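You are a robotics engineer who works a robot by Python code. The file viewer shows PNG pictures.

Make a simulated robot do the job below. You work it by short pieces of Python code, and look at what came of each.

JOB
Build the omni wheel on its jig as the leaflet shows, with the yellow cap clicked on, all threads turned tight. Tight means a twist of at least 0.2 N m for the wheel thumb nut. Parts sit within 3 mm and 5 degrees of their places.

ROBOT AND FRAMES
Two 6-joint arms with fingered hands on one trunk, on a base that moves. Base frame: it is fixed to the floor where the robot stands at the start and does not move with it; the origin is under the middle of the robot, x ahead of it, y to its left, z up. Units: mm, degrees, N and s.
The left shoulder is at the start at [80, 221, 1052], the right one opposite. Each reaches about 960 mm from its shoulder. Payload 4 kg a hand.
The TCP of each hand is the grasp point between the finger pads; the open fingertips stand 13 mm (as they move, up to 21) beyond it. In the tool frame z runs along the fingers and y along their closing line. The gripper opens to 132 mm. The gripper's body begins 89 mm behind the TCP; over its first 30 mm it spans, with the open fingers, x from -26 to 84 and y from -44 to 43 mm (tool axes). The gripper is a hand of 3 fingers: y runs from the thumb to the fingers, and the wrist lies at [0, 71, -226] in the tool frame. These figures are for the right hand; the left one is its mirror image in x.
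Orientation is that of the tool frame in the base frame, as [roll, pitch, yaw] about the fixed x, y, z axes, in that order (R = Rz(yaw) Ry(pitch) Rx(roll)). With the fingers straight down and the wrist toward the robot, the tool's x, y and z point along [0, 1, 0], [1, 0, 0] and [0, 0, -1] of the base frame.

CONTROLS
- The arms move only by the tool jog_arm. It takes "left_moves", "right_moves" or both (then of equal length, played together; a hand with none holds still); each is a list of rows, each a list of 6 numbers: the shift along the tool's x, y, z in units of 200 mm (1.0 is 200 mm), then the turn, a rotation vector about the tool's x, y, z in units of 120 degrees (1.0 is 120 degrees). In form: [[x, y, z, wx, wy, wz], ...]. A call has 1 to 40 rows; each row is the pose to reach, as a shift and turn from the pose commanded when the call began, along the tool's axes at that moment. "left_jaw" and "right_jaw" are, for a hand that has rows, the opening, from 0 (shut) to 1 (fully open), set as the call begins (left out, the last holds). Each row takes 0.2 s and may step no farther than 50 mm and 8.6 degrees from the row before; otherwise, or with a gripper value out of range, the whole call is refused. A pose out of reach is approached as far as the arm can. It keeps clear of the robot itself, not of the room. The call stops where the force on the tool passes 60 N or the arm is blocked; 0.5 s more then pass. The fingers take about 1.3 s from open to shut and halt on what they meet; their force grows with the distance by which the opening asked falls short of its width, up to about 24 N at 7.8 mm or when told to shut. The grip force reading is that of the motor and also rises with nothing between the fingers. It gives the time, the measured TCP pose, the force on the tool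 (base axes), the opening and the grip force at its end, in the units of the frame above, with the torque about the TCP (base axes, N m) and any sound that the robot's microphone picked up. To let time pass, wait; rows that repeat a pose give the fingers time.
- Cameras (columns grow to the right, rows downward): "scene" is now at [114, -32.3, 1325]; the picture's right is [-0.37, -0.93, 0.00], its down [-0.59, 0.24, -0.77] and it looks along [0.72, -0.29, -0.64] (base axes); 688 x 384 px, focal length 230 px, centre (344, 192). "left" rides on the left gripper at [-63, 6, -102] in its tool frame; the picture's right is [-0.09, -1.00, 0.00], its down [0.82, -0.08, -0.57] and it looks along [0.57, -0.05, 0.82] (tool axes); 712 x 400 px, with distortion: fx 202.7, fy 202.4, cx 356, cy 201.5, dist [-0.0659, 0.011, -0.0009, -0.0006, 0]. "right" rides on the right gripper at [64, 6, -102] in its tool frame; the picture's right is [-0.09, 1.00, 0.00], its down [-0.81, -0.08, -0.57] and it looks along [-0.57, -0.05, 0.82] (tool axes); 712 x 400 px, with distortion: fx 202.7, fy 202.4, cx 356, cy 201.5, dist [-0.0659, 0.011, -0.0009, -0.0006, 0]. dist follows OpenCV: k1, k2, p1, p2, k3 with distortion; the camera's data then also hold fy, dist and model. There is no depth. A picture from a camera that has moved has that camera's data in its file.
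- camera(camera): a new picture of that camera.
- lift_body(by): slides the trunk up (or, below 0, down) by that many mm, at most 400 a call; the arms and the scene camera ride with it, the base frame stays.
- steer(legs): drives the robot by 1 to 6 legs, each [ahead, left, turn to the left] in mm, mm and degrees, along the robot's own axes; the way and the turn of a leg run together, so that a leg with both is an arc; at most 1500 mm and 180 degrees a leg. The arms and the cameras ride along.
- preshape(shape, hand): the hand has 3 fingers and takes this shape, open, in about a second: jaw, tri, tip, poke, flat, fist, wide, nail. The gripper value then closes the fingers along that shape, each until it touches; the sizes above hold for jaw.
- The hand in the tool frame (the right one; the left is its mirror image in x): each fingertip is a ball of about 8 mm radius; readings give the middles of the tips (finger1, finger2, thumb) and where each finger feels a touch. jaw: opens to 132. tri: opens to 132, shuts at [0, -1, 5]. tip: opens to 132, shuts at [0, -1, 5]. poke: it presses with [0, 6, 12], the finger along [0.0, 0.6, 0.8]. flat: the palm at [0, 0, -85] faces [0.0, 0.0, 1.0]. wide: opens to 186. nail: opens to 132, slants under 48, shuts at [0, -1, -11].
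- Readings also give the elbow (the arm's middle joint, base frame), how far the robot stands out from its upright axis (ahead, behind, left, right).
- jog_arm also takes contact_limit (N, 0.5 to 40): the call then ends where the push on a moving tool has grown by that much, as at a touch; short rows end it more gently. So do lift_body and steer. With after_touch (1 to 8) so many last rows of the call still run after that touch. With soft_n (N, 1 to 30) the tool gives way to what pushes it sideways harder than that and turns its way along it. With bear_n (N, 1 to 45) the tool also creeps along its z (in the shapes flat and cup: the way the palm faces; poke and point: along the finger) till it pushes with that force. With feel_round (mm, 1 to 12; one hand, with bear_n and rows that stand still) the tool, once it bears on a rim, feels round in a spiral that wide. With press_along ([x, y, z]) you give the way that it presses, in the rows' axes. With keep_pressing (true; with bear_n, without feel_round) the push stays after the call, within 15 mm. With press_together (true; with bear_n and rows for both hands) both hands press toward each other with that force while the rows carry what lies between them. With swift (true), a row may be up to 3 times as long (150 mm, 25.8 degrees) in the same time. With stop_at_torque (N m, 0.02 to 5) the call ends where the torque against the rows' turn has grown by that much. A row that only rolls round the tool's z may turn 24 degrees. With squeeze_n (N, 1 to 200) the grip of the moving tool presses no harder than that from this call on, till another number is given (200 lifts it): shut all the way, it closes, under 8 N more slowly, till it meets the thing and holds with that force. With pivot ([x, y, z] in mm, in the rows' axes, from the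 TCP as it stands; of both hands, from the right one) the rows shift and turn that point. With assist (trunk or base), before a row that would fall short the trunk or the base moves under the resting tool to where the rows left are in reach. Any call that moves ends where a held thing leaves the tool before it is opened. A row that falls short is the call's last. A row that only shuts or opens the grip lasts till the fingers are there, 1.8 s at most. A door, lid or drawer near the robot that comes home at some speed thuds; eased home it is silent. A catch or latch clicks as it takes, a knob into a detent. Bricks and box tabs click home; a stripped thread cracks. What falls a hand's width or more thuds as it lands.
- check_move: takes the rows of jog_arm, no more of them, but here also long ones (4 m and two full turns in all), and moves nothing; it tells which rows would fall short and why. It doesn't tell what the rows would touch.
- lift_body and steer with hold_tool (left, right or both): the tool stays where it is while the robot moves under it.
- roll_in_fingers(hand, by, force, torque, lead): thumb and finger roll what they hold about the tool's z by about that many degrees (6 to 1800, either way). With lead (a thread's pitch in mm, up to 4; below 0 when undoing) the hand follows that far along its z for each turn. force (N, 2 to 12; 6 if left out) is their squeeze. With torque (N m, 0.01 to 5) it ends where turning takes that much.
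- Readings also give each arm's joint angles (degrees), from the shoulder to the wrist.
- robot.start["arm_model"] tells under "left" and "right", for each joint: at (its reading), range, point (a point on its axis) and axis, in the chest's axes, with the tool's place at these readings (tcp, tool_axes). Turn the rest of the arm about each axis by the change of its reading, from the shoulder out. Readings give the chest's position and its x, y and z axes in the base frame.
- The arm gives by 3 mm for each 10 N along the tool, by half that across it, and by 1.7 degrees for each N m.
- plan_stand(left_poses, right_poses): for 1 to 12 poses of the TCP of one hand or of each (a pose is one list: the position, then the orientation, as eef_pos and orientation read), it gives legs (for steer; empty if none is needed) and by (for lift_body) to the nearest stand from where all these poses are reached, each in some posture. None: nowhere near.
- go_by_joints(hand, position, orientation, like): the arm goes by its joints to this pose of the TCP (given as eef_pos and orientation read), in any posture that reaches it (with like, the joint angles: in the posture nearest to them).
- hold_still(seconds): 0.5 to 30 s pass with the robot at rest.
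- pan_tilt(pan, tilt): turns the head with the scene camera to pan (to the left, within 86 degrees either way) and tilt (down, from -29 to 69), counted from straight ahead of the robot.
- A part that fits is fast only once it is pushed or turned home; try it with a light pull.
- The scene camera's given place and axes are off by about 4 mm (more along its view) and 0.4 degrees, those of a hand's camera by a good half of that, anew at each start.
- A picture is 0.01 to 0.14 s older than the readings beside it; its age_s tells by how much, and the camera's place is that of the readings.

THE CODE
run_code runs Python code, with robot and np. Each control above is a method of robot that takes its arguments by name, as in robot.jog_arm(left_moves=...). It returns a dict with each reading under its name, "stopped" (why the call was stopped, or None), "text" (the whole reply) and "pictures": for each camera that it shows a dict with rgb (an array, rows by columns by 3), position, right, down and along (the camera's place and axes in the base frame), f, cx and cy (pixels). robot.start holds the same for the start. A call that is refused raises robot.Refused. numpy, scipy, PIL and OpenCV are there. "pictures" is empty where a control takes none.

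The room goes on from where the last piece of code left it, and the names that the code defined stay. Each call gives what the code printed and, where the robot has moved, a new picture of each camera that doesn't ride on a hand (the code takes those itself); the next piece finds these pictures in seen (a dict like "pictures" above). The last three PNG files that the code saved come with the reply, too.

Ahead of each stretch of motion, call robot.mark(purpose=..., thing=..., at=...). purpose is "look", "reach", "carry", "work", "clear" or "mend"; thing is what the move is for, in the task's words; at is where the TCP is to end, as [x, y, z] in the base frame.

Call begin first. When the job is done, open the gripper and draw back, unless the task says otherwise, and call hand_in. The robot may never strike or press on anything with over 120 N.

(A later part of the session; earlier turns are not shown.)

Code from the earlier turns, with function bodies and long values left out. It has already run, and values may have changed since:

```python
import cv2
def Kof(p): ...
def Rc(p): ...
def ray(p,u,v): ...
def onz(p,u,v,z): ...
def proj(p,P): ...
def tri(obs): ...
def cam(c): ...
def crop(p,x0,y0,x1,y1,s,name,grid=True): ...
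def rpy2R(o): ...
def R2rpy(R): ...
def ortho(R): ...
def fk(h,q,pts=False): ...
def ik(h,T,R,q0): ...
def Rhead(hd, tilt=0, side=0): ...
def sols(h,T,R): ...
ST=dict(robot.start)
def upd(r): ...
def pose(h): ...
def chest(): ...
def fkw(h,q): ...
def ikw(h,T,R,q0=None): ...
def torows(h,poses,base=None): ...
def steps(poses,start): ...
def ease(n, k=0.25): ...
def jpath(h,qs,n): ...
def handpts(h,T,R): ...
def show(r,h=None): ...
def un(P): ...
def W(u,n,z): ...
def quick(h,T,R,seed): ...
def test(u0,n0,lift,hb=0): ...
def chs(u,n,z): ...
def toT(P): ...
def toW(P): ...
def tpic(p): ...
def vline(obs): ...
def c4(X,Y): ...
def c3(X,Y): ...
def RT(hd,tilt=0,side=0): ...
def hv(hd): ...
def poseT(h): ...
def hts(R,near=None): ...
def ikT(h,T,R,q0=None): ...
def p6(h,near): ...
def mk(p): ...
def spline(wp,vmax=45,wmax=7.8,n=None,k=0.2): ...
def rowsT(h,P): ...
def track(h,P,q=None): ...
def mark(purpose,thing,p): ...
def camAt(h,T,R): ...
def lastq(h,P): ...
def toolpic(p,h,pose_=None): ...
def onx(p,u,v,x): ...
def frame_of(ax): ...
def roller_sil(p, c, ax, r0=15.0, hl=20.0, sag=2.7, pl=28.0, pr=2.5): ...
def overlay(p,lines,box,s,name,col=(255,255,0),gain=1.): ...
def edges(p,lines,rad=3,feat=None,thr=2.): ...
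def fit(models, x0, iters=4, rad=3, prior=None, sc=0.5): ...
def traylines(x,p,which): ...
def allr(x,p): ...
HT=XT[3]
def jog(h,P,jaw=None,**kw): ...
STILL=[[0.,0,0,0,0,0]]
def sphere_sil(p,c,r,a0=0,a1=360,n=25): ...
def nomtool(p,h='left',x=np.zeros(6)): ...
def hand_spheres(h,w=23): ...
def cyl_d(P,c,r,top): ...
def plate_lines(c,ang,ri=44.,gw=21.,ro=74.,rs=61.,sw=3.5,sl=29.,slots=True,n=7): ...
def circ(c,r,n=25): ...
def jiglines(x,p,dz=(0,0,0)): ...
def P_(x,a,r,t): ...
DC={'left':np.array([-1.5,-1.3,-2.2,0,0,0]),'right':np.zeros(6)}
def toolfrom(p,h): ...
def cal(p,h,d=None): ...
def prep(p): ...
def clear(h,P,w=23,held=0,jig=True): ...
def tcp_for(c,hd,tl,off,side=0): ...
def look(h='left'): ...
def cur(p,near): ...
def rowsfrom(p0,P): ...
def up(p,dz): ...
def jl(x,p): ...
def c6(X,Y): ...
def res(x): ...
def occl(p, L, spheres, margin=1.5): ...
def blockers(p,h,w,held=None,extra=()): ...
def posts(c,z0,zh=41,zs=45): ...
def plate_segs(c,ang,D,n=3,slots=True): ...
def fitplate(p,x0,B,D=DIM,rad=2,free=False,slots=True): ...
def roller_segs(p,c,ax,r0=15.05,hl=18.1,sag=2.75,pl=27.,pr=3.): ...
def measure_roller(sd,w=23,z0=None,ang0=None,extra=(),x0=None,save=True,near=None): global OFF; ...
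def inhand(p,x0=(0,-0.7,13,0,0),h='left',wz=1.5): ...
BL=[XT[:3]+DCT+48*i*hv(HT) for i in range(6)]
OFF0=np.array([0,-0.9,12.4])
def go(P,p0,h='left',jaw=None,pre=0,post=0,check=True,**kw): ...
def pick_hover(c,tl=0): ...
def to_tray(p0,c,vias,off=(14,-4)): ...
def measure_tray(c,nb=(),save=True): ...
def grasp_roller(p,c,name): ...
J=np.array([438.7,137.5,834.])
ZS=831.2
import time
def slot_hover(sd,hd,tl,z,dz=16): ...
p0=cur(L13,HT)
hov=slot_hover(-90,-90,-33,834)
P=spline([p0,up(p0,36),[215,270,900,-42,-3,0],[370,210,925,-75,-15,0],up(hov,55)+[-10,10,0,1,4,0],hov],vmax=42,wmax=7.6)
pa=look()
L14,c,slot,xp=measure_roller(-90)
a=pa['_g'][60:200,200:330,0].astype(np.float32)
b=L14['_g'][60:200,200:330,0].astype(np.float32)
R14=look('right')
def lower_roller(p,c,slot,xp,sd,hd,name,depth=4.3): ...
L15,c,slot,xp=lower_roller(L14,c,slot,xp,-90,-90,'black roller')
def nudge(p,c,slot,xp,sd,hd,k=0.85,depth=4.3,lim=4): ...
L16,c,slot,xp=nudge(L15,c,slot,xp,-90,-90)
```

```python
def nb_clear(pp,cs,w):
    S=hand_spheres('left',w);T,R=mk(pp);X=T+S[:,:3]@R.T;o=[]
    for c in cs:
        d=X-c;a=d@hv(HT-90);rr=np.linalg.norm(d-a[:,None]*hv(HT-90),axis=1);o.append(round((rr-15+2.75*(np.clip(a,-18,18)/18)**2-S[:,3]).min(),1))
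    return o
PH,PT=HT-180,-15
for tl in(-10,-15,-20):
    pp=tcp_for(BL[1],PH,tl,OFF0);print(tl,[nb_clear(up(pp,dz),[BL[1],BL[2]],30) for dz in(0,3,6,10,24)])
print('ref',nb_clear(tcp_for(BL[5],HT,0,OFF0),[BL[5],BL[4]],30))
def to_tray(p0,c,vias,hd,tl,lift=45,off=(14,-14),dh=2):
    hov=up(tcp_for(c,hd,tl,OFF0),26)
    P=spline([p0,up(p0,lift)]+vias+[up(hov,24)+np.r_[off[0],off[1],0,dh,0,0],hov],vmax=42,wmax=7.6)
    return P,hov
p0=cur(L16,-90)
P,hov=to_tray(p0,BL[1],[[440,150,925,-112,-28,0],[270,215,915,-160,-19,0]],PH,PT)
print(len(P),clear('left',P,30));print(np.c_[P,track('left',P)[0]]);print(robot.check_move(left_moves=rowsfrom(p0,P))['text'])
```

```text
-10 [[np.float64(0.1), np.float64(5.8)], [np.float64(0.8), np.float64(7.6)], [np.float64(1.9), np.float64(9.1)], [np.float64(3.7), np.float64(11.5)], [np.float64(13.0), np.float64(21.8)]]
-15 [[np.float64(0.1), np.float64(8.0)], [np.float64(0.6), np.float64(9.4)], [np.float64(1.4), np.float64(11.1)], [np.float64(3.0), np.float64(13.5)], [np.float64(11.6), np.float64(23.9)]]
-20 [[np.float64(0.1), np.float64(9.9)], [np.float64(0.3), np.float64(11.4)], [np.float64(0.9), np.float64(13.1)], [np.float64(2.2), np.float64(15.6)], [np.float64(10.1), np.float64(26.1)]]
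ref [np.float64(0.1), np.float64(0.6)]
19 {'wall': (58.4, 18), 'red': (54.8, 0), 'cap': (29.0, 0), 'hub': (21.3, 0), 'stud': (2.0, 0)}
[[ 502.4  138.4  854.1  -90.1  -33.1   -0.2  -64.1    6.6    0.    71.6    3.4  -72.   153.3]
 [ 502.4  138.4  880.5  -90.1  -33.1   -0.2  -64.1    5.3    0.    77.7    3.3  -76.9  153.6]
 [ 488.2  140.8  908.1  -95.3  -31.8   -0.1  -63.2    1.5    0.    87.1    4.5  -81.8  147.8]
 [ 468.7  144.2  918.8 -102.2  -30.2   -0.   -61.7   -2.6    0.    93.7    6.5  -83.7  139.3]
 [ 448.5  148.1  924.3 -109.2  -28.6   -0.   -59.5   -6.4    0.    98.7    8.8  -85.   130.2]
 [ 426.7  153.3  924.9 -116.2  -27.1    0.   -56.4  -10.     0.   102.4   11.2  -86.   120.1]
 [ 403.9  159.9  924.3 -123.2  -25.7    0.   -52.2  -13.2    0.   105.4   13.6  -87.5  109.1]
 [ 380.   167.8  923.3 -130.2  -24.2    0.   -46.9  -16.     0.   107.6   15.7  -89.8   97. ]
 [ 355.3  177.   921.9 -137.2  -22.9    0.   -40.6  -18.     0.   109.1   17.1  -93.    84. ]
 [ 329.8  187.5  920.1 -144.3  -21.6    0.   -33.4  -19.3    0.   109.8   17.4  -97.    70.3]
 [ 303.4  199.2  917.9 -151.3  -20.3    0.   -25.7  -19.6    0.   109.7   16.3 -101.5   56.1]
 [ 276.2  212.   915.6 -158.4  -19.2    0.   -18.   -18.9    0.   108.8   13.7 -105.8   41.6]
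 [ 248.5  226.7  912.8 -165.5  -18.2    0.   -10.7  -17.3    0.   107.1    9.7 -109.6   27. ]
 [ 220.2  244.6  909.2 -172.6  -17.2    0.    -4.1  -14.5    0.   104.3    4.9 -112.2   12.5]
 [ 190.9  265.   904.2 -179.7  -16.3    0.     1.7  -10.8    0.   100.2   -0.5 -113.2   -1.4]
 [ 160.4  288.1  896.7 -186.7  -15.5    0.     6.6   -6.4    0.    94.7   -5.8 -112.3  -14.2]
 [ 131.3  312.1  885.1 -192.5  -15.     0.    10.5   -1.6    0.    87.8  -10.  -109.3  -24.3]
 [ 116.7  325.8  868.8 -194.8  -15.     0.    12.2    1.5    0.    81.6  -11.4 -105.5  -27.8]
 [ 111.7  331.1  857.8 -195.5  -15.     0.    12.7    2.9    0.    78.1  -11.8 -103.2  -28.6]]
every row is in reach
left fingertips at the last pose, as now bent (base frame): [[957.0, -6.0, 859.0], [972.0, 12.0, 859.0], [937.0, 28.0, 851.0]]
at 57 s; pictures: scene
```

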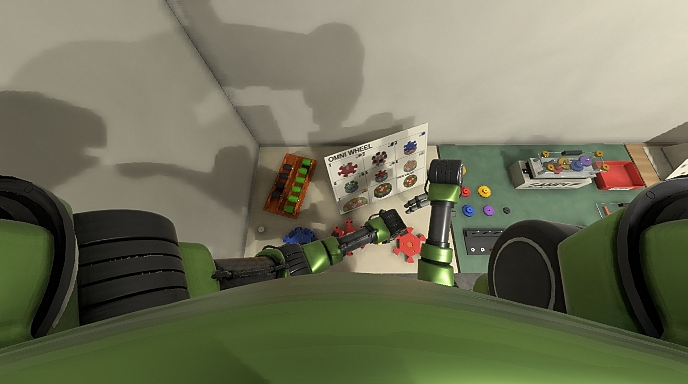

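```python
mark('reach','black roller',hov)
r=go(P,p0,jaw=31,pre=1,check=False)
time.sleep(.5)
L17,c,x=measure_tray(BL[1],[BL[2],BL[3]])
R17=look('right');crop(R17,455,10,660,145,5,'b.png');
```

```text
t 62.4 stopped None
left [949.6, 14.4, 859.0] [165.0, 0.2, 48.9] F [0.1, -0.3, 0.4] M [-0.02, 0.02, 0.0] w 32.9 g 0.1 q [12.6, 2.5, 0.0, 79.0, -11.6, -103.6, -28.5]
   >> ["left joints allow a turn about the tool's z of: [130.0, -200.0]"]
tray shift [-0.4, 1.44, -0.37, 0.03] (107, 0.34) in tool [ 1.2 -7.4 38.5]
at 62 s; pictures: scene, a.png, b.png
```

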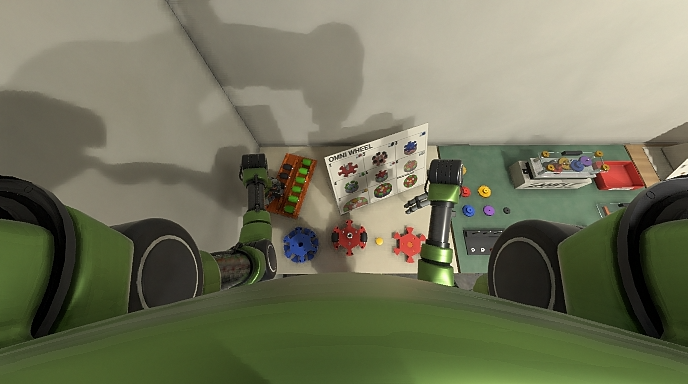

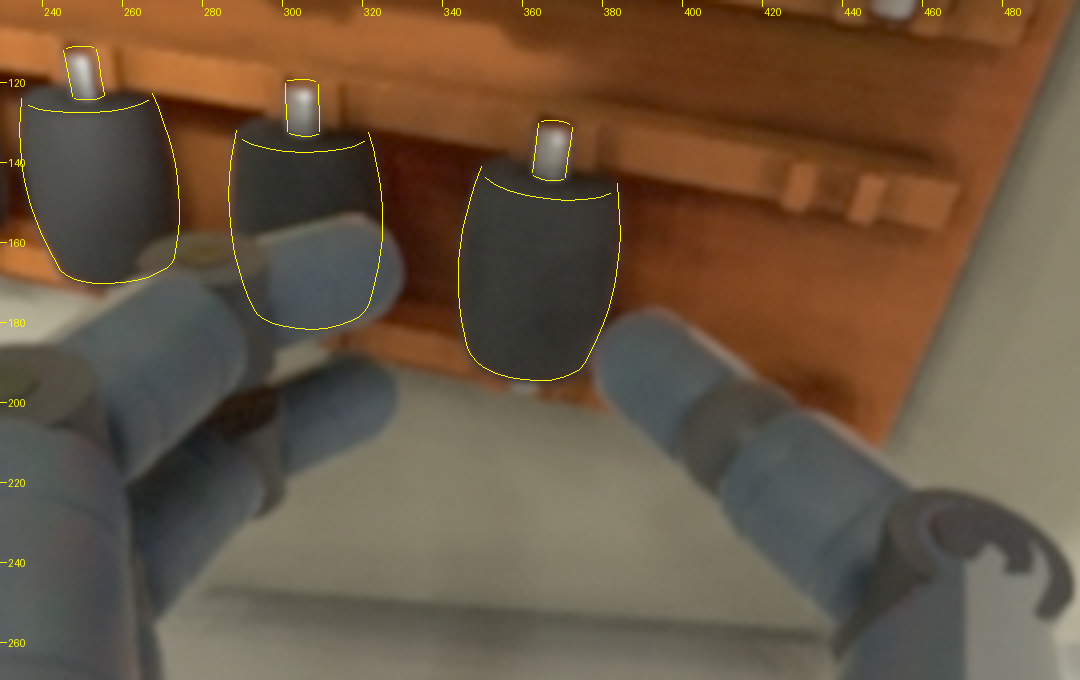

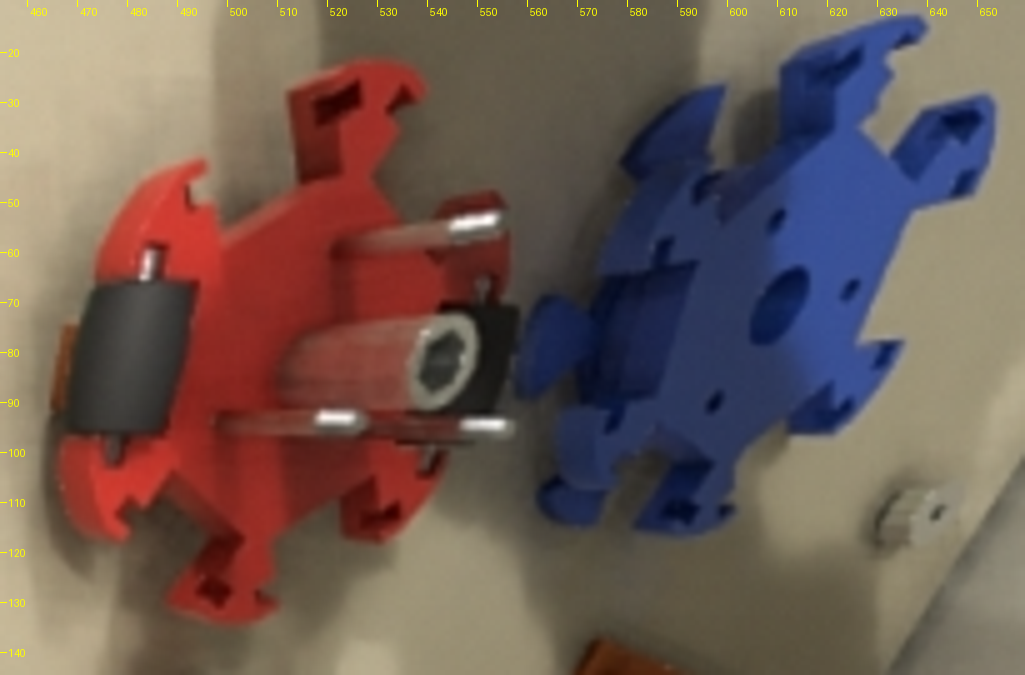

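```python
def grasp_roller(p,c,name,hd,tl,jaw=36):
    p0=cur(p,hd);g=tcp_for(c,hd,tl,OFF0)
    d=g-p0;P=np.array([p0+d*np.r_[a,a,b,a,a,a] for a,b in((.6,.15),(1,.4),(1,.65),(1,.85),(1,1))])
    mark('reach',name,g)
    r=go(P,p0,check=False,contact_limit=4,jaw=jaw)
    if r['stopped']: print('TOUCH')
    r=jog('left',STILL,jaw=0,squeeze_n=10);show(r,'left')
    q=look();x,qq,qn,L=inhand(q,np.r_[OFF0,0,0],wz=0.8);print('inhand',np.round(x,2).tolist(),qq)
    overlay(qn,L,(300,115,420,225),6,'a.png',gain=1.6)
    return q,x
L18,x=grasp_roller(L17,c,'black roller',PH,PT);OFF=x[:3].copy()
def elbowT(h,q):
    c,C=chest();P=fk(h,q,True)[2];return toT(c+C@P[3])
print('elbow',toT(ST['left_elbow']),elbowT('left',ST['left_joint angles']))
print('wall floor line',[onz(L4t,u,v,0) for u,v in[(262,50),(230,42),(125,15)]],[onz(R3t,u,v,0) for u,v in[(352,112),(400,68),(448,25)]],[onz(L1t,u,v,0) for u,v in[(343,40),(400,17)]])
for sd,hd,tl in((-150,-150,-33),(150,-210,-33),(150,-210,-29),(120,-240,-15),(180,-180,-25)):
    c=J+60*hv(sd);c[2]=ZS+(0 if sd%60 else 20);pp=tcp_for(c,hd,tl,OFF0)
    for dz in(0,50,-30,20):
        q,e=ikT('left',*mk(up(pp,dz)),[-45,0,0,80,0,-80,40+(hd+210)]);print(sd,tl,dz,q,elbowT('left',q))
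```

```text
t 64.1 stopped None
left [951.7, 16.4, 831.6] [165.0, 0.1, 48.9] F [-0.8, -0.4, -0.1] M [-0.01, -0.02, 0.0] w 38.1 g 0.0 q [12.7, 4.1, 0.0, 72.4, -11.4, -98.7, -27.6]
   >> ["left joints allow a turn about the tool's z of: [130.0, -200.0]"]
t 65.5 stopped None
left [951.5, 16.6, 832.1] [164.9, 0.1, 48.9] F [0.5, -1.5, 0.6] M [0.02, -0.01, 0.04] w 24.0 g 6.9 q [12.8, 4.1, 0.0, 72.5, -11.4, -98.7, -27.6]
   >> ['left_mean force: [-0.24, -0.22, 0.71]', 'left_touch: [[-10.0, 12.1, 7.1], [10.0, 12.2, 7.0], [0.3, -14.9, 6.4]]', 'right_mean force: [0.15, 0.08, -0.01]', "left joints allow a turn about the tool's z of: [130.0, -200.0]"]
inhand [1.39, -1.43, 13.61, -0.28, -0.23] (75, 0.36)
elbow [ 184.8   25.5 1186.4] [ 183.4   23.8 1185.4]
wall floor line [array([ -17.3, -292.5,    0. ]), array([ -86.5, -417.9,    0. ]), array([-302. , -807.3,    0. ])] [array([-57.8, 473.4,   0. ]), array([-56.3,  94.3,   0. ]), array([ -55.9, -174.9,    0. ])] [array([ -21.9, -200.2,    0. ]), array([-4.2, 40.6,  0. ])]
-150 -33 0 [-78.   -7.8   0.   85.5   6.9 -75.6 106.5] [ 184.6  -42.  1180. ]
-150 -33 50 [-78.   -9.8   0.   95.9   6.8 -84.  107.5] [ 172.1  -44.6 1180.6]
-150 -33 -30 [-78.   -6.1   0.   78.4   7.1 -70.3 105.8] [ 195.9  -39.6 1179.7]
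-150 -33 20 [-78.   -8.8   0.   89.8   6.9 -79.  106.9] [ 178.7  -43.3 1180.2]
150 -33 0 [-69.8 -25.9   0.   99.5   4.6 -79.   38.8] [  75.8  -83.8 1202.7]
150 -33 50 [-69.8 -28.4   0.  109.7   4.6 -86.8  39.4] [  61.7  -89.  1208.5]
150 -33 -30 [-69.8 -24.    0.   92.8   4.7 -74.3  38.4] [  87.2  -79.7 1198.5]
150 -33 20 [-69.8 -27.    0.  103.7   4.6 -82.1  39.1] [  69.5  -86.2 1205.2]
150 -29 0 [-66.7 -24.3   0.   99.3   6.7 -83.9  35.6] [  87.6  -86.4 1199.2]
150 -29 50 [-66.7 -26.6   0.  109.4   6.6 -91.7  36.5] [  74.7  -92.  1204.2]
150 -29 -30 [-66.8 -22.5   0.   92.6   6.8 -79.1  35.1] [  98.2  -81.8 1195.5]
150 -29 20 [-66.7 -25.3   0.  103.4   6.6 -87.   36. ] [  81.8  -88.9 1201.4]
120 -15 0 [ -52.3  -18.9    0.   100.    -3.3 -106.    -7.8] [ 130.1  -91.3 1189.4]
120 -15 50 [ -52.3  -20.3    0.   109.6   -3.4 -114.1   -8.3] [ 122.7  -97.  1191.7]
120 -15 -30 [ -52.3  -17.5    0.    93.7   -3.2 -101.1   -7.5] [ 137.1  -85.9 1187.5]
120 -15 20 [ -52.3  -19.6    0.   104.    -3.3 -109.2   -8. ] [ 126.5  -94.1 1190.5]
180 -25 0 [-71.3 -17.7   0.   98.7  14.3 -86.1  69.8] [ 124.1  -64.  1187.8]
180 -25 50 [-71.3 -19.2   0.  108.3  14.3 -94.   71.8] [ 115.1  -67.  1189.9]
180 -25 -30 [-71.3 -16.3   0.   92.4  14.4 -81.3  68.6] [ 132.6  -61.1 1186. ]
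180 -25 20 [-71.3 -18.4   0.  102.7  14.3 -89.2  70.6] [ 119.7  -65.5 1188.8]
at 66 s; pictures: scene, a.png
```

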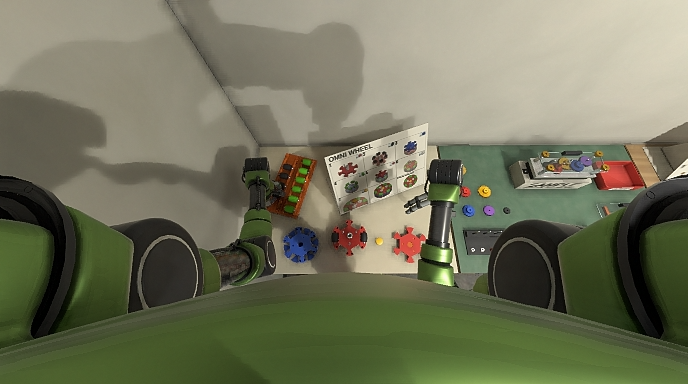

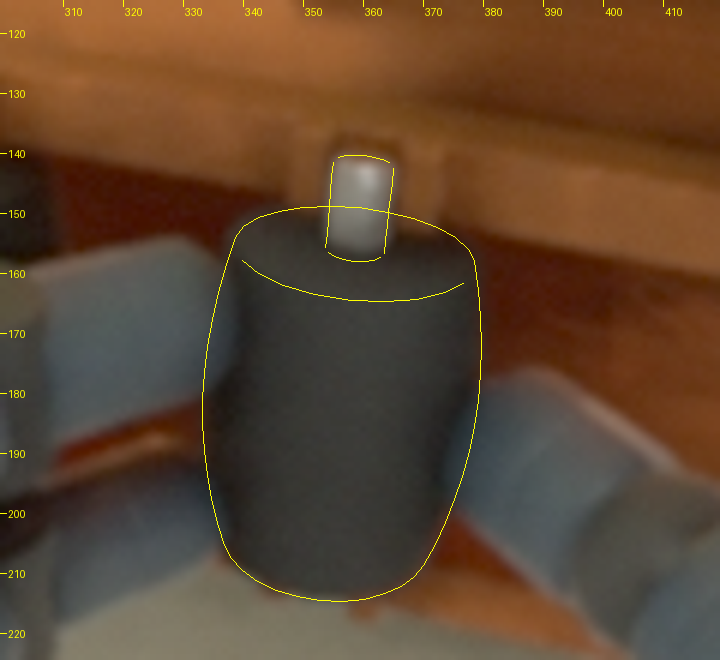

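```python
Lq=nomtool(L18,'left',DC['left']);print('DIP',onx(Lq,299,162.5,-21),'PIP',onx(Lq,240,195,-22.5),hand_spheres('left',23)[[4,10]])
OFF[2]=13.;OFF[0]-=.2
def carry(p,sd,hd,tl,vias,name,z=834,near=PH,appr=(-8,8,50),dh=0,dt=3,lift=36,do=True):
    p0=cur(p,near);hov=slot_hover(sd,hd,tl,z,15)
    P=spline([p0,up(p0,lift)]+vias+[hov+np.r_[appr,dh,dt,0],hov],vmax=42,wmax=7.6)
    Q,w=track('left',P);cl=clear('left',P[2:-1],held=1);eu_=min(elbowT('left',q)[0] for q in Q)
    print(len(P),cl,'ik',round(w,2),'elbow u',round(eu_),'q',Q.min(0),Q.max(0))
    if not do or w>1 or min([v[0] for v in cl.values()]+[99])<4 or eu_<72:
        print(np.c_[P,Q]);return None
    mark('carry',name,hov)
    go(P,p0);print('stands out',ST['stands out'],toT(ST['left_elbow']));time.sleep(.5)
    return measure_roller(sd)
XP=np.r_[438,137.6,834.5,30.0];J=XP[:3].copy()
out=carry(L18,-150,-150,-32,[[230,260,900,-183,-18,0],[390,130,922,-162,-25,0]],'black roller',appr=(-10,4,52),dh=-1)
```

```text
DIP [-21.   29.1 -11.2] PIP [-22.5  42.3 -44.7] [[-12.   35.  -12.5   9.5]
 [-12.   46.1 -44.   10.5]]
15 {'hub': (23.7, 8), 'stud': (9.4, 11)} ik 0.0 elbow u 120 q [ -77.1  -21.8    0.    75.3  -11.6 -110.9  -28.9] [ 12.7   3.6   0.  111.6  14.5 -78.8 105.9]
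t 69.0 stopped None
left [571.7, -203.2, 859.3] [147.6, -0.4, 94.6] F [1.0, 0.9, 2.1] M [-0.05, -0.05, 0.04] w 22.6 g 10.0 q [-77.2, -8.3, 0.0, 89.0, 7.5, -78.9, 106.2]
   >> ['left_touch: [[-10.6, 12.4, 5.7], [10.5, 10.7, 6.8], [-0.8, -15.2, 7.4]]', "left joints allow a turn about the tool's z of: [70.0, -50.0]"]
stands out [408.0, 290.0, 306.0, 376.0] [ 182.9  -40.7 1181.8]
inhand [ 0.  -1.3 13.2 -0.1 -0.2] (80, 0.12) plate [436.74, 137.91, 834.76, 30.4] (89, 0.24) | off radial -0.26 tang -3.58 dz 11.25 yaw 0.09 pitch 0.55
at 69 s; pictures: scene, a.png
```

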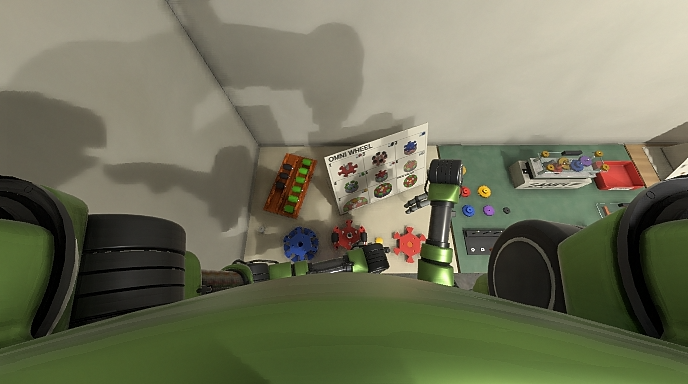

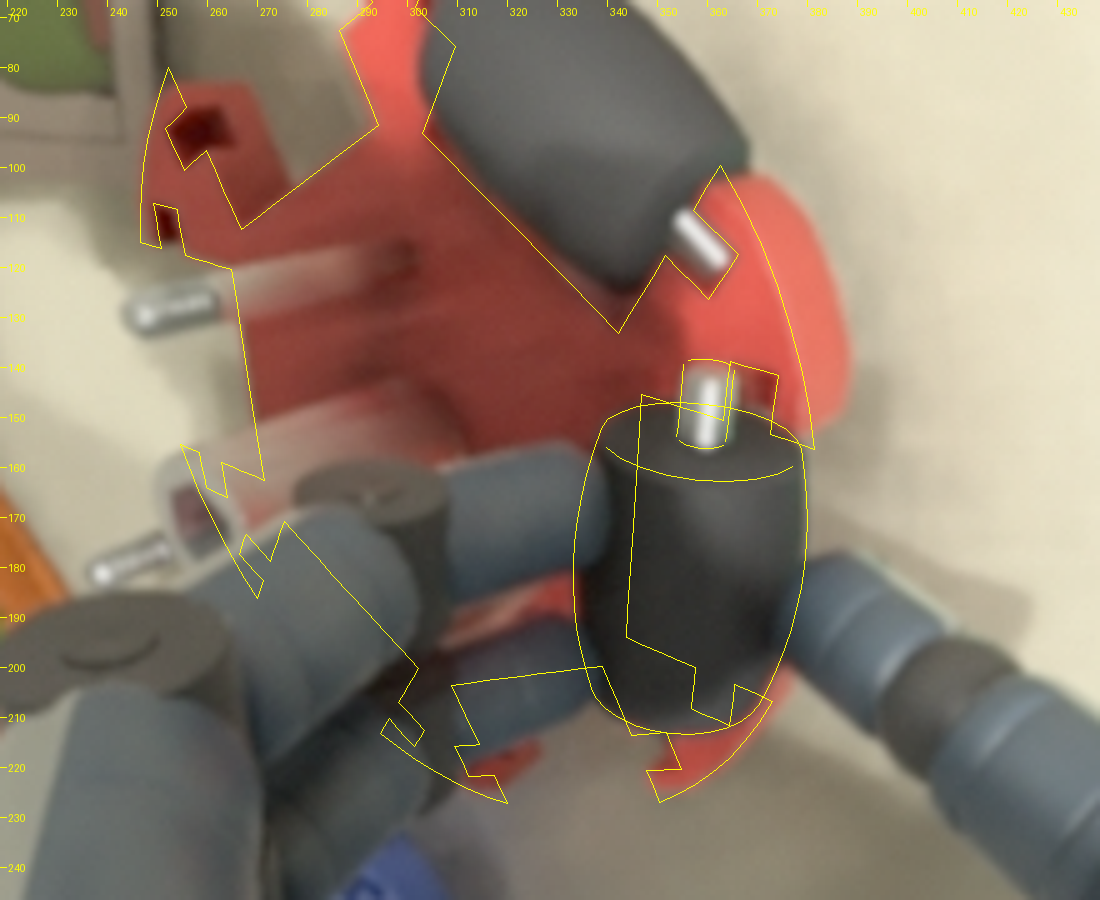

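```python
p,c,slot,xp=out
p0=cur(p,-150);d=slot-c
P=np.array([p0+np.r_[d[:2]*.5,1,0,0,0],p0+np.r_[d[:2]*.9,0,0,0,0],p0+np.r_[d[:2]*.9,-3,0,0,0]])
r=go(P,p0,check=False);time.sleep(.5)
p,c,slot,xp=measure_roller(-150,x0=xp)
```

```text
t 70.0 stopped None
left [570.4, -199.3, 855.3] [147.8, -0.4, 94.4] F [0.7, -0.1, -1.2] M [0.0, 0.0, 0.0] w 22.6 g 10.2 q [-77.4, -8.8, 0.0, 88.8, 7.7, -78.1, 106.3]
   >> ['left_touch: [[-10.3, 10.7, 6.0], [9.9, 11.1, 6.7], [-0.3, -14.3, 6.8]]', "left joints allow a turn about the tool's z of: [70.0, -50.0]"]
inhand [-0.  -1.5 13.2  0.3 -0.1] (78, 0.13) plate [435.81, 138.95, 834.24, 29.82] (87, 0.23) | off radial 0.83 tang -0.23 dz 7.00 yaw 0.14 pitch 0.63
at 70 s; pictures: scene, a.png
```

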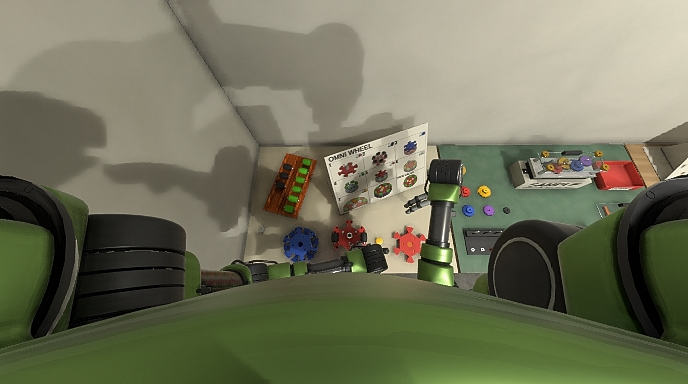

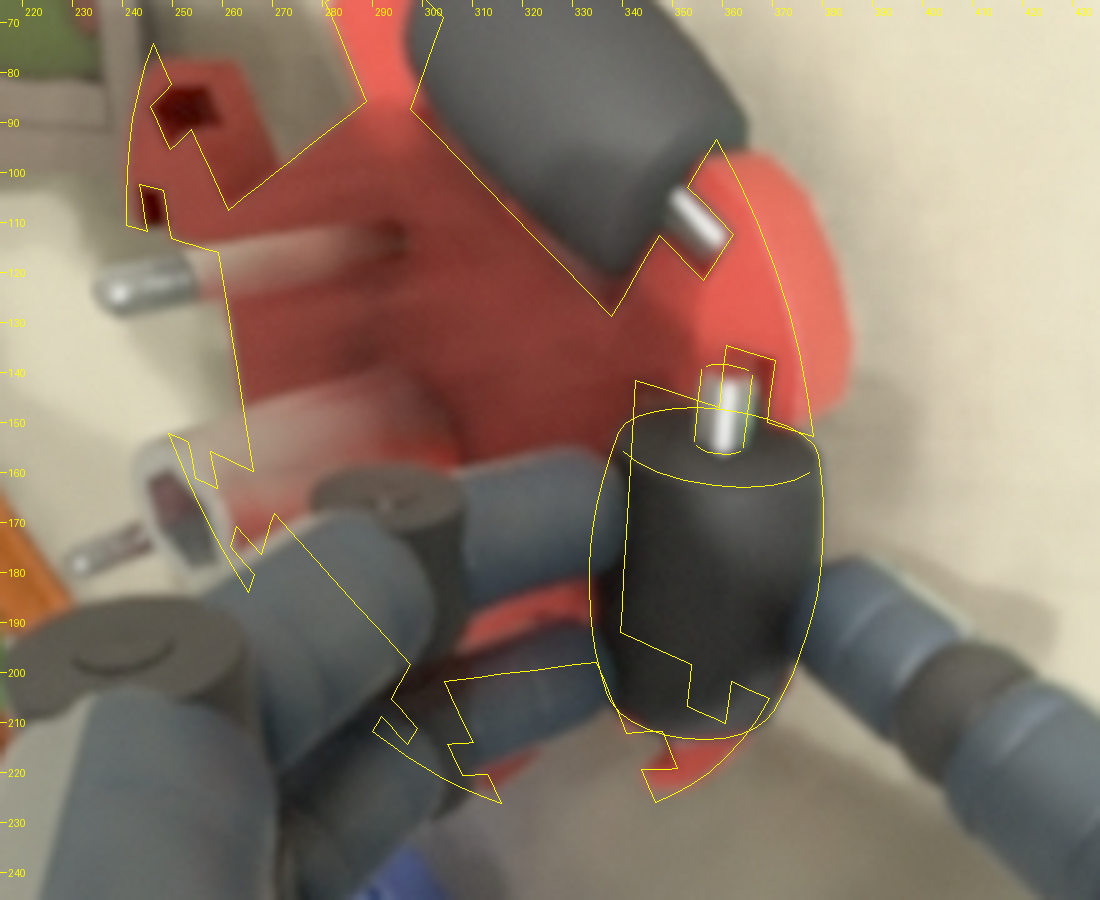

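```python
def lower_roller(p,c,slot,xp,sd,hd,name,depth=4.5,bias=0.,lim=4):
    p0=cur(p,hd);d=slot-c;d=d+bias*hv(sd);H=-d[2]+depth;zs=[]
    if H>15: zs=list(np.linspace(0,H-9,4)[1:]*[.45,.85,1])
    else: zs=[max(0.3,(H-9)/2),max(1,H-9)]
    zs+=list(np.linspace(zs[-1],H,5)[1:])
    P=np.array([p0+np.r_[d[:2]*min(1,(i+1)/1.3),-z,0,0,0] for i,z in enumerate(zs)])
    mark('carry',name,P[-1])
    r=go(P,p0,check=False,contact_limit=lim)
    time.sleep(.3)
    return measure_roller(sd,x0=xp)
p,c,slot,xp=lower_roller(p,c,slot,xp,-150,-150,'black roller',bias=-.2)
```

```text
t 71.8 stopped None
left [569.9, -198.3, 843.3] [147.8, -0.4, 94.5] F [-0.1, -0.5, 1.9] M [-0.01, -0.01, -0.02] w 22.6 g 10.1 q [-77.3, -8.4, 0.0, 86.5, 7.7, -76.2, 105.9]
   >> ['left_touch: [[-9.9, 10.6, 5.3], [9.8, 11.0, 6.7], [0.4, -15.5, 7.6]]', "left joints allow a turn about the tool's z of: [70.0, -50.0]"]
inhand [ 0.2 -1.4 13.4 -3.2 -0. ] (75, 0.14) plate [437.78, 138.42, 836.06, 29.79] (99, 0.25) | off radial -0.32 tang 0.76 dz -4.33 yaw 3.08 pitch -1.41
at 72 s; pictures: scene, a.png
```

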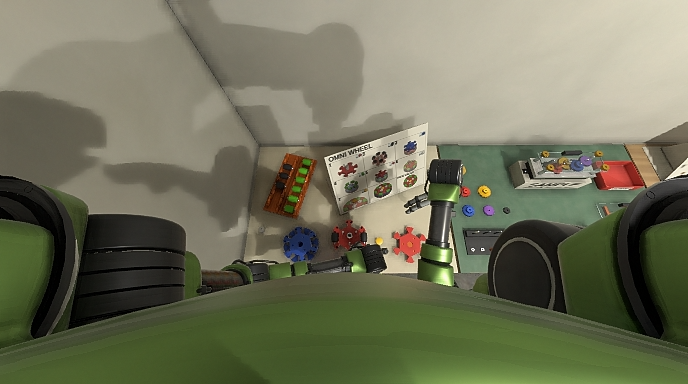

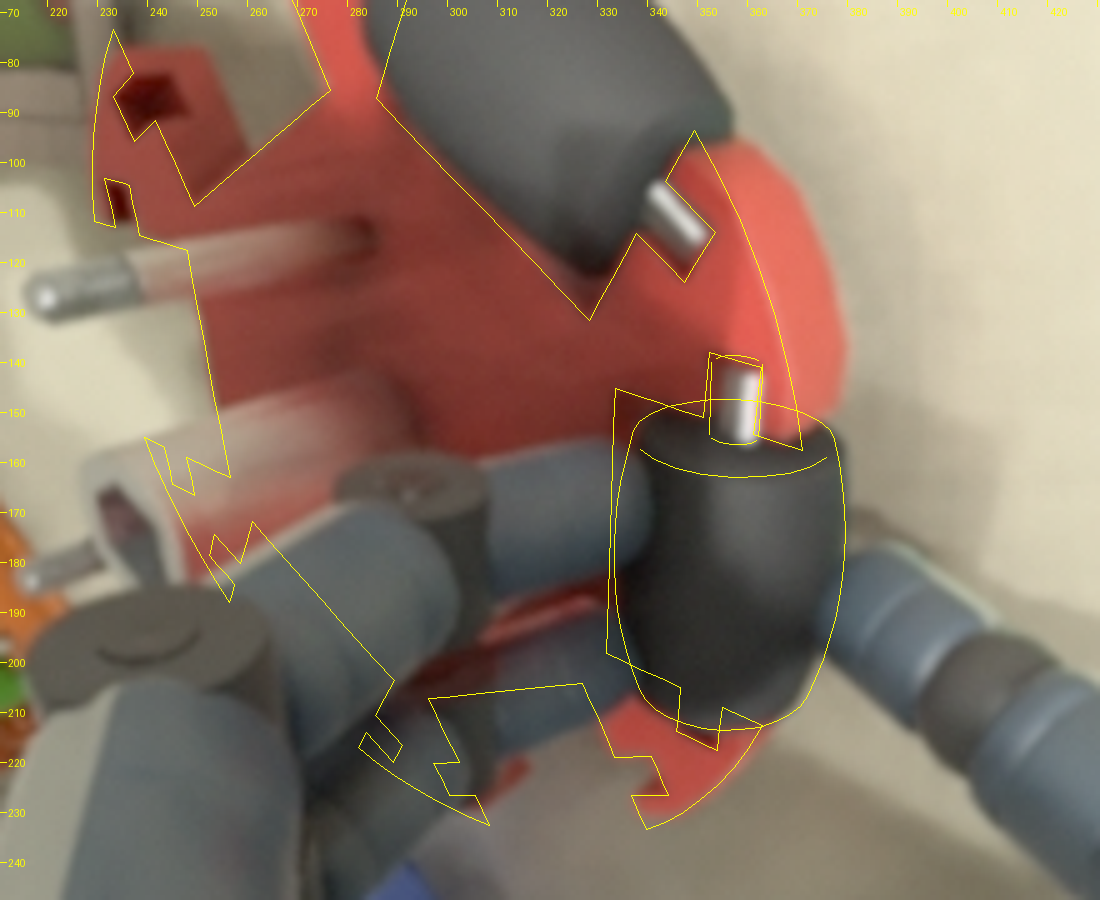

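```python
def fetch(p,near,c,nb,vias,name,hd=PH,tl=PT,lift=45,dh=2,jaw=31,off=(14,-14),do=True):
    p0=cur(p,near);P,hov=to_tray(p0,c,vias,hd,tl,lift=lift,dh=dh,off=off)
    Q,w=track('left',P);cl=clear('left',P[2:],jaw);eu_=min(elbowT('left',q)[0] for q in Q)
    print(len(P),cl,'ik',round(w,2),'elbow u',round(eu_),'q',Q.min(0),Q.max(0))
    if not do or w>1 or min([v[0] for v in cl.values()]+[99])<4 or eu_<72:
        print(np.c_[P,Q]);return None
    mark('reach',name,hov)
    go(P,p0,jaw=jaw,pre=1);time.sleep(.5)
    o=measure_tray(c,nb)
    R_=look('right');crop(R_,455,10,660,145,5,'b.png')
    return o
out=fetch(p,-150,BL[2],[BL[3],BL[4]],[[400,125,920,-160,-25,0],[240,270,905,-182,-18,0]],'black roller')
```

```text
15 {'hub': (33.4, 0), 'stud': (21.6, 1)} ik 0.0 elbow u 123 q [ -77.1  -21.1    0.    69.   -10.5 -112.2  -25.1] [  9.6  10.1   0.  110.6  15.2 -78.3 106.6]
t 76.2 stopped None
left [985.4, -15.4, 855.7] [165.0, 0.0, 48.6] F [0.9, -0.2, 1.5] M [-0.01, 0.01, 0.01] w 32.7 g 0.0 q [9.5, 9.7, 0.0, 69.8, -10.6, -102.2, -25.4]
   >> ["left joints allow a turn about the tool's z of: [140.0, -200.0]"]
tray shift [-0.94, -0.41, -1.14, 0.04] (102, 0.34) in tool [ 1.3 -6.5 36.8]
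at 76 s; pictures: scene, a.png, b.png
```

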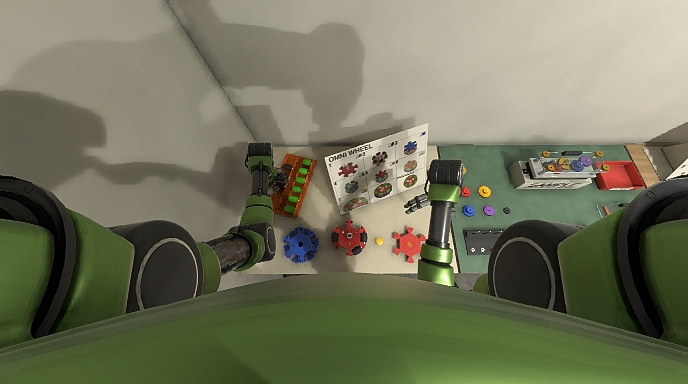

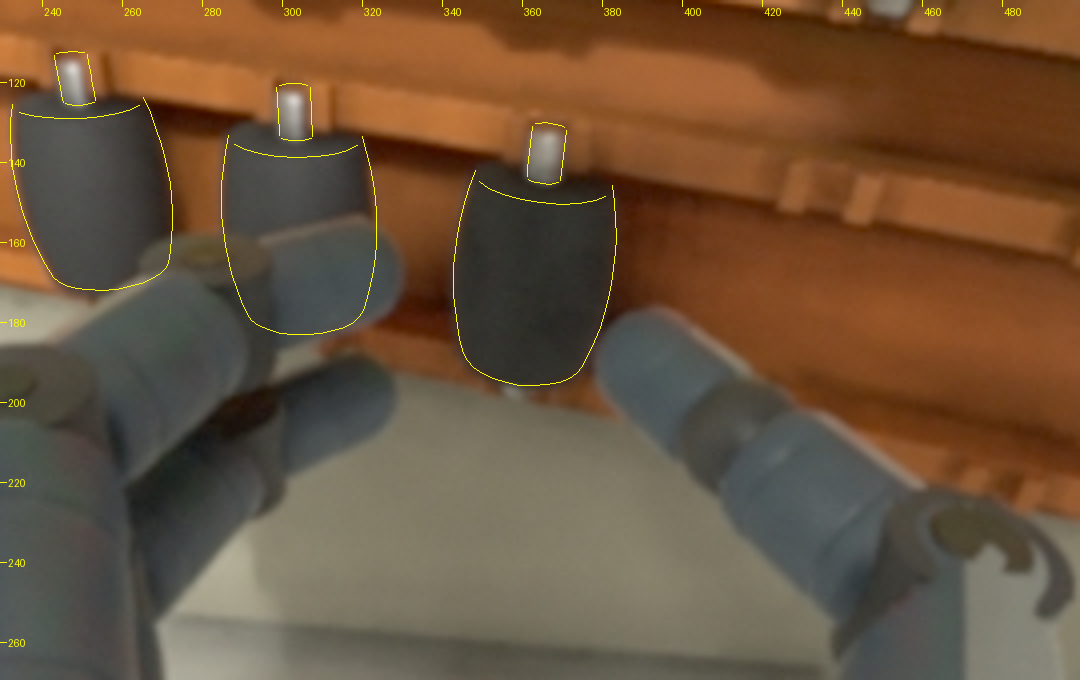

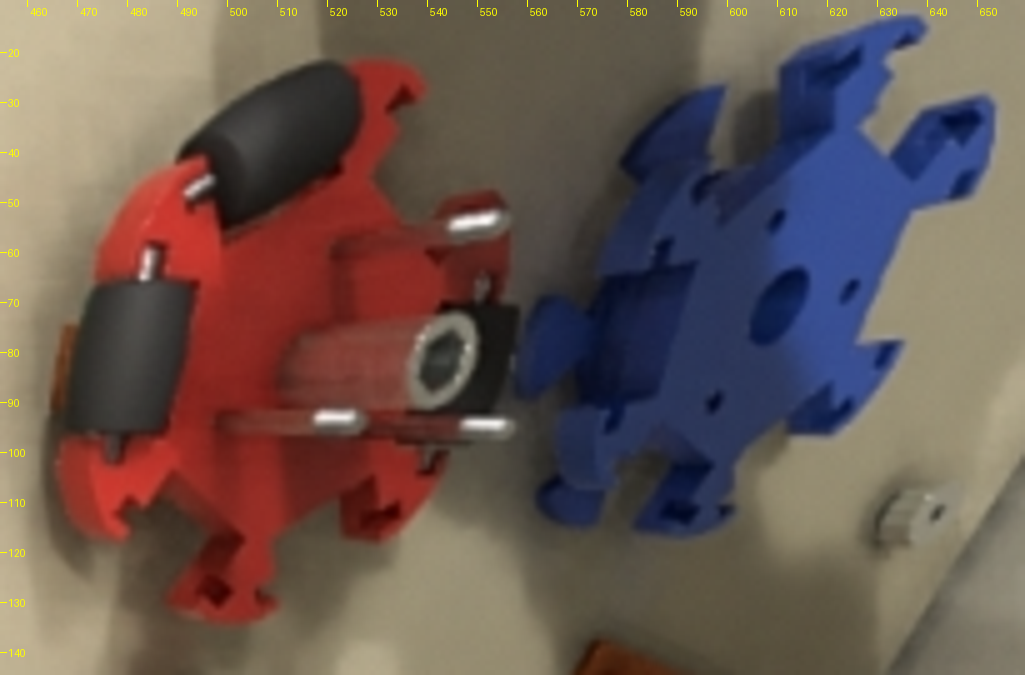

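```python
def hand_spheres(h,w=23):
    s=1 if h=='right' else -1;k=(w-42)/2;S=[]
    def seg(a,b,ra,rb,n):
        for t in np.linspace(0,1,n):S.append(np.r_[np.array(a)*(1-t)+np.array(b)*t,ra*(1-t)+rb*t])
    kd,kp=(k*1.0,k*.6) if k<0 else (k*.6,k*.25)
    for x in(-12,12):
        tip=[x,29+k,5.3];dip=[x,42.6+kd,-12.];pip=[x,49.4+kp,-44]
        seg(tip,dip,8,9.5,5);seg(dip,pip,9.5,10.5,6);seg(pip,[x,32,-92],11,12,5)
    tip=[0,-29.5-k,4];ip=[0,-37-k*.85,-11];mp=[0,-48.7-k*.4,-41]
    seg(tip,ip,9,10,4);seg(ip,mp,10,11.5,6);seg(mp,[0,-32,-92],12,13,5)
    S+=[[0,5,-130,50],[0,30,-160,48],[0,52,-190,48],[0,71,-226,66],[s*66,6,-104,22],[s*45,10,-130,15]]
    return np.array(S,float)
def carry(p,sd,hd,tl,vias,name,z=834.5,near=PH,appr=(-8,8,50),dh=0,dt=3,lift=36,do=True):
    p0=cur(p,near);hov=slot_hover(sd,hd,tl,z,19)
    P=spline([p0,up(p0,lift)]+vias+[hov+np.r_[appr,dh,dt,0],hov],vmax=42,wmax=7.6)
    Q,w=track('left',P);cl=clear('left',P[2:-1],held=1);eu_=min(elbowT('left',q)[0] for q in Q)
    print(len(P),cl,'ik',round(w,2),'elbow u',round(eu_),'q',Q.min(0),Q.max(0),'seat',clear('left',up(hov,-23),31))
    if not do or w>1 or min([v[0] for v in cl.values()]+[99])<4 or eu_<72:
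        print(np.c_[P,Q]);return None
    mark('carry',name,hov)
    go(P,p0);print('stands out',ST['stands out'],toT(ST['left_elbow']));time.sleep(.5)
    return measure_roller(sd)
J=np.array([437.3,138.2,834.7]);XP=np.r_[J,30.]
p,x=grasp_roller(out[0],out[1],'black roller',PH,PT);OFF=x[:3].copy();OFF[2]=(OFF[2]+13)/2
out=carry(p,150,-210,-28,[[250,265,895,-200,-17,0],[350,140,895,-206,-21,0]],'black roller',appr=(-10,8,28),dh=1,dt=3)
```

```text
t 77.8 stopped None
left [988.0, -14.3, 831.1] [165.1, 0.0, 48.6] F [1.3, 0.5, -1.0] M [-0.02, -0.01, -0.02] w 36.9 g 0.2 q [9.7, 11.6, 0.0, 62.9, -10.5, -97.3, -24.5]
   >> ["left joints allow a turn about the tool's z of: [130.0, -200.0]"]
t 79.2 stopped None
left [988.0, -14.2, 831.2] [165.0, 0.0, 48.6] F [-1.0, -0.6, 0.9] M [-0.01, 0.02, 0.03] w 24.7 g 7.4 q [9.7, 11.6, 0.0, 62.9, -10.5, -97.3, -24.5]
   >> ['left_mean force: [0.12, -0.05, 0.35]', 'left_touch: [[-10.4, 11.8, 5.9], [10.1, 10.7, 7.2], [0.6, -16.1, 7.0]]', 'right_mean force: [-0.08, -0.02, -0.21]', "left joints allow a turn about the tool's z of: [130.0, -200.0]"]
inhand [0.13, -2.04, 12.61, -0.86, -0.43] (77, 0.27)
14 {'blue': (46.1, 7), 'hub': (26.7, 10), 'stud': (8.8, 10)} ik 0.0 elbow u 84 q [ -65.8  -25.5    0.    65.6  -10.7 -111.   -25.7] [  9.6  11.1   0.  109.7   7.9 -88.8  35.1] seat {'hub': (18.4, 0), 'stud': (-0.7, 0)}
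t 82.7 stopped None
left [599.0, -141.9, 865.3] [151.6, 0.0, 34.8] F [-0.8, 0.0, -0.8] M [0.0, -0.04, -0.03] w 22.5 g 6.8 q [-66.2, -25.4, 0.0, 104.3, 6.8, -88.4, 36.0]
   >> ['left_touch: [[-9.6, 11.0, 7.3], [9.7, 10.4, 6.9], [0.5, -16.5, 7.3]]', "left joints allow a turn about the tool's z of: [230.0, -110.0]"]
stands out [408.0, 290.0, 410.0, 376.0] [  81.9  -87.5 1203.2]
inhand [-0.3 -1.8 12.9 -0.2  0.7] (77, 0.23) plate [436.61, 137.96, 835.49, 29.94] (90, 0.21) | off radial 0.50 tang -0.71 dz 18.63 yaw 0.37 pitch -0.55
at 83 s; pictures: scene, a.png
```

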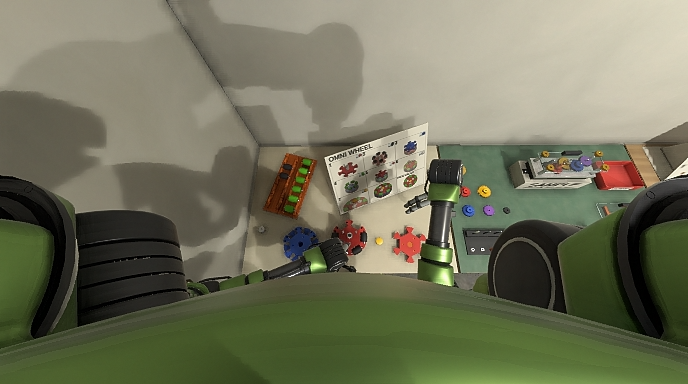

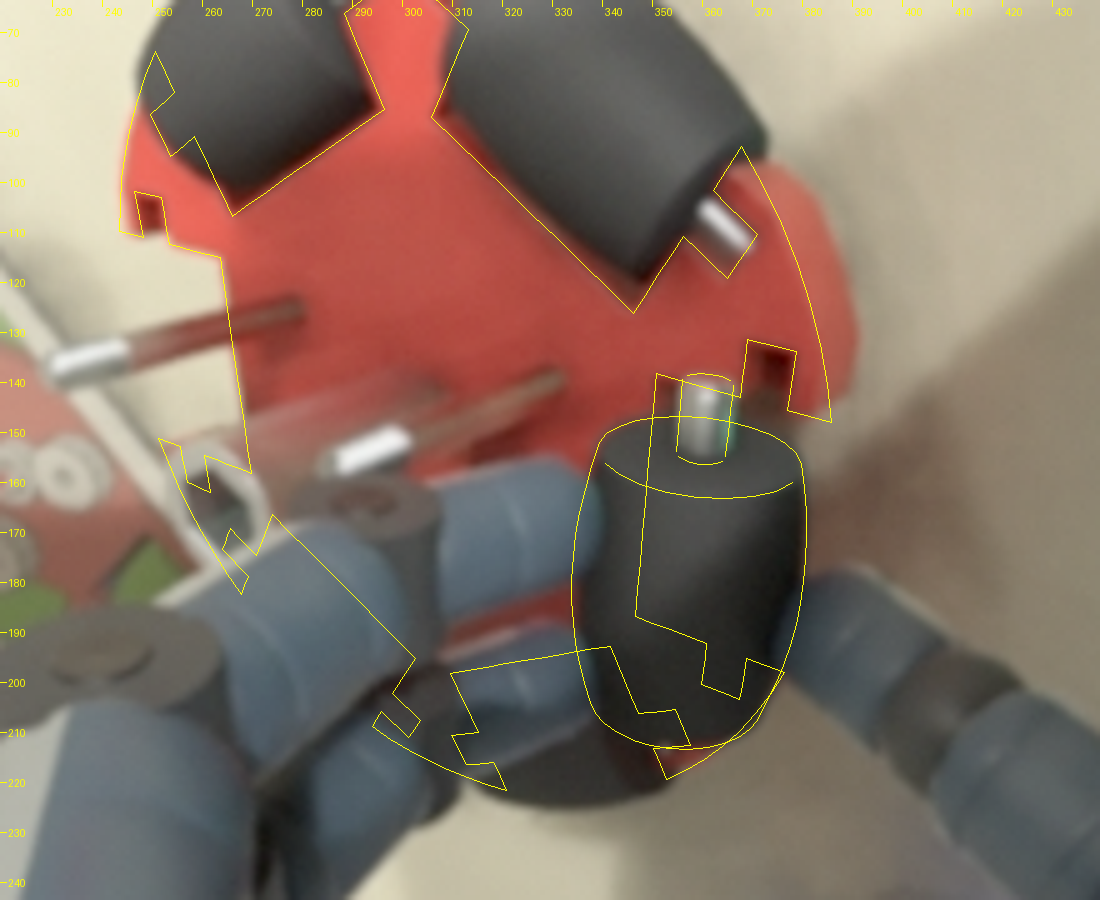

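```python
p,c,slot,xp=out
p,c,slot,xp=lower_roller(p,c,slot,xp,150,-210,'black roller',bias=-.4)
```

```text
t 84.5 stopped None
left [601.0, -142.8, 843.0] [151.5, 0.0, 34.6] F [-0.3, 1.2, 2.4] M [-0.02, 0.01, -0.03] w 23.2 g 7.9 q [-65.8, -24.1, 0.0, 99.5, 6.8, -84.9, 35.1]
   >> ['left_touch: [[-10.1, 10.9, 7.7], [10.1, 10.8, 7.2], [0.0, -15.8, 6.3]]', "left joints allow a turn about the tool's z of: [230.0, -120.0]"]
inhand [-0.1 -2.5 13.1  2.9 -1.2] (73, 0.32) plate [436.23, 139.5, 835.08, 29.75] (111, 0.24) | off radial -0.21 tang -0.10 dz -4.50 yaw -1.34 pitch 2.48
at 84 s; pictures: scene, a.png
```

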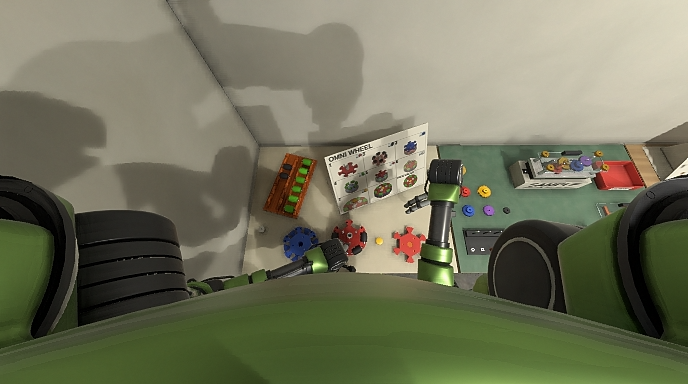

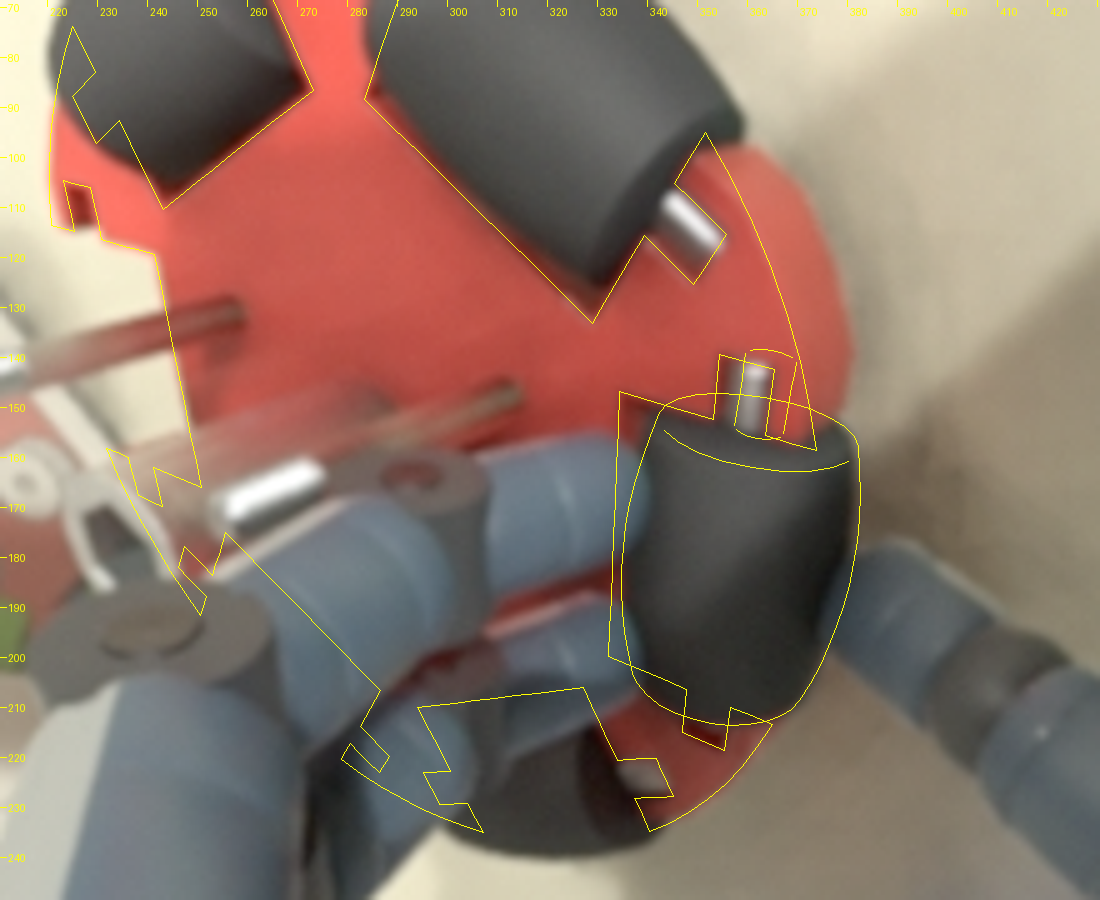

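```python
out=fetch(p,-210,BL[3],[BL[4]],[[365,135,895,-206,-22,0],[250,280,900,-200,-17,0]],'black roller',lift=28,dh=-1,jaw=30,off=(10,-18))
```

```text
14 {'blue': (50.3, 2), 'hub': (27.6, 0), 'stud': (17.9, 0)} ik 0.0 elbow u 85 q [ -64.8  -25.7    0.    57.7   -9.7 -111.9  -23.3] [  7.2  18.4   0.  108.8   6.9 -87.2  34.4]
t 88.5 stopped None
left [1021.7, -49.6, 858.1] [165.2, -0.1, 48.5] F [0.4, -0.1, -0.1] M [0.04, 0.01, 0.01] w 28.8 g 0.0 q [6.7, 17.8, 0.0, 58.7, -9.5, -99.7, -22.1]
   >> ["left joints allow a turn about the tool's z of: [140.0, -190.0]"]
tray shift [-3.83, -0.04, -2.16, -0.09] (68, 0.29) in tool [ 5.8 -8.6 38.5]
at 88 s; pictures: scene, a.png, b.png
```

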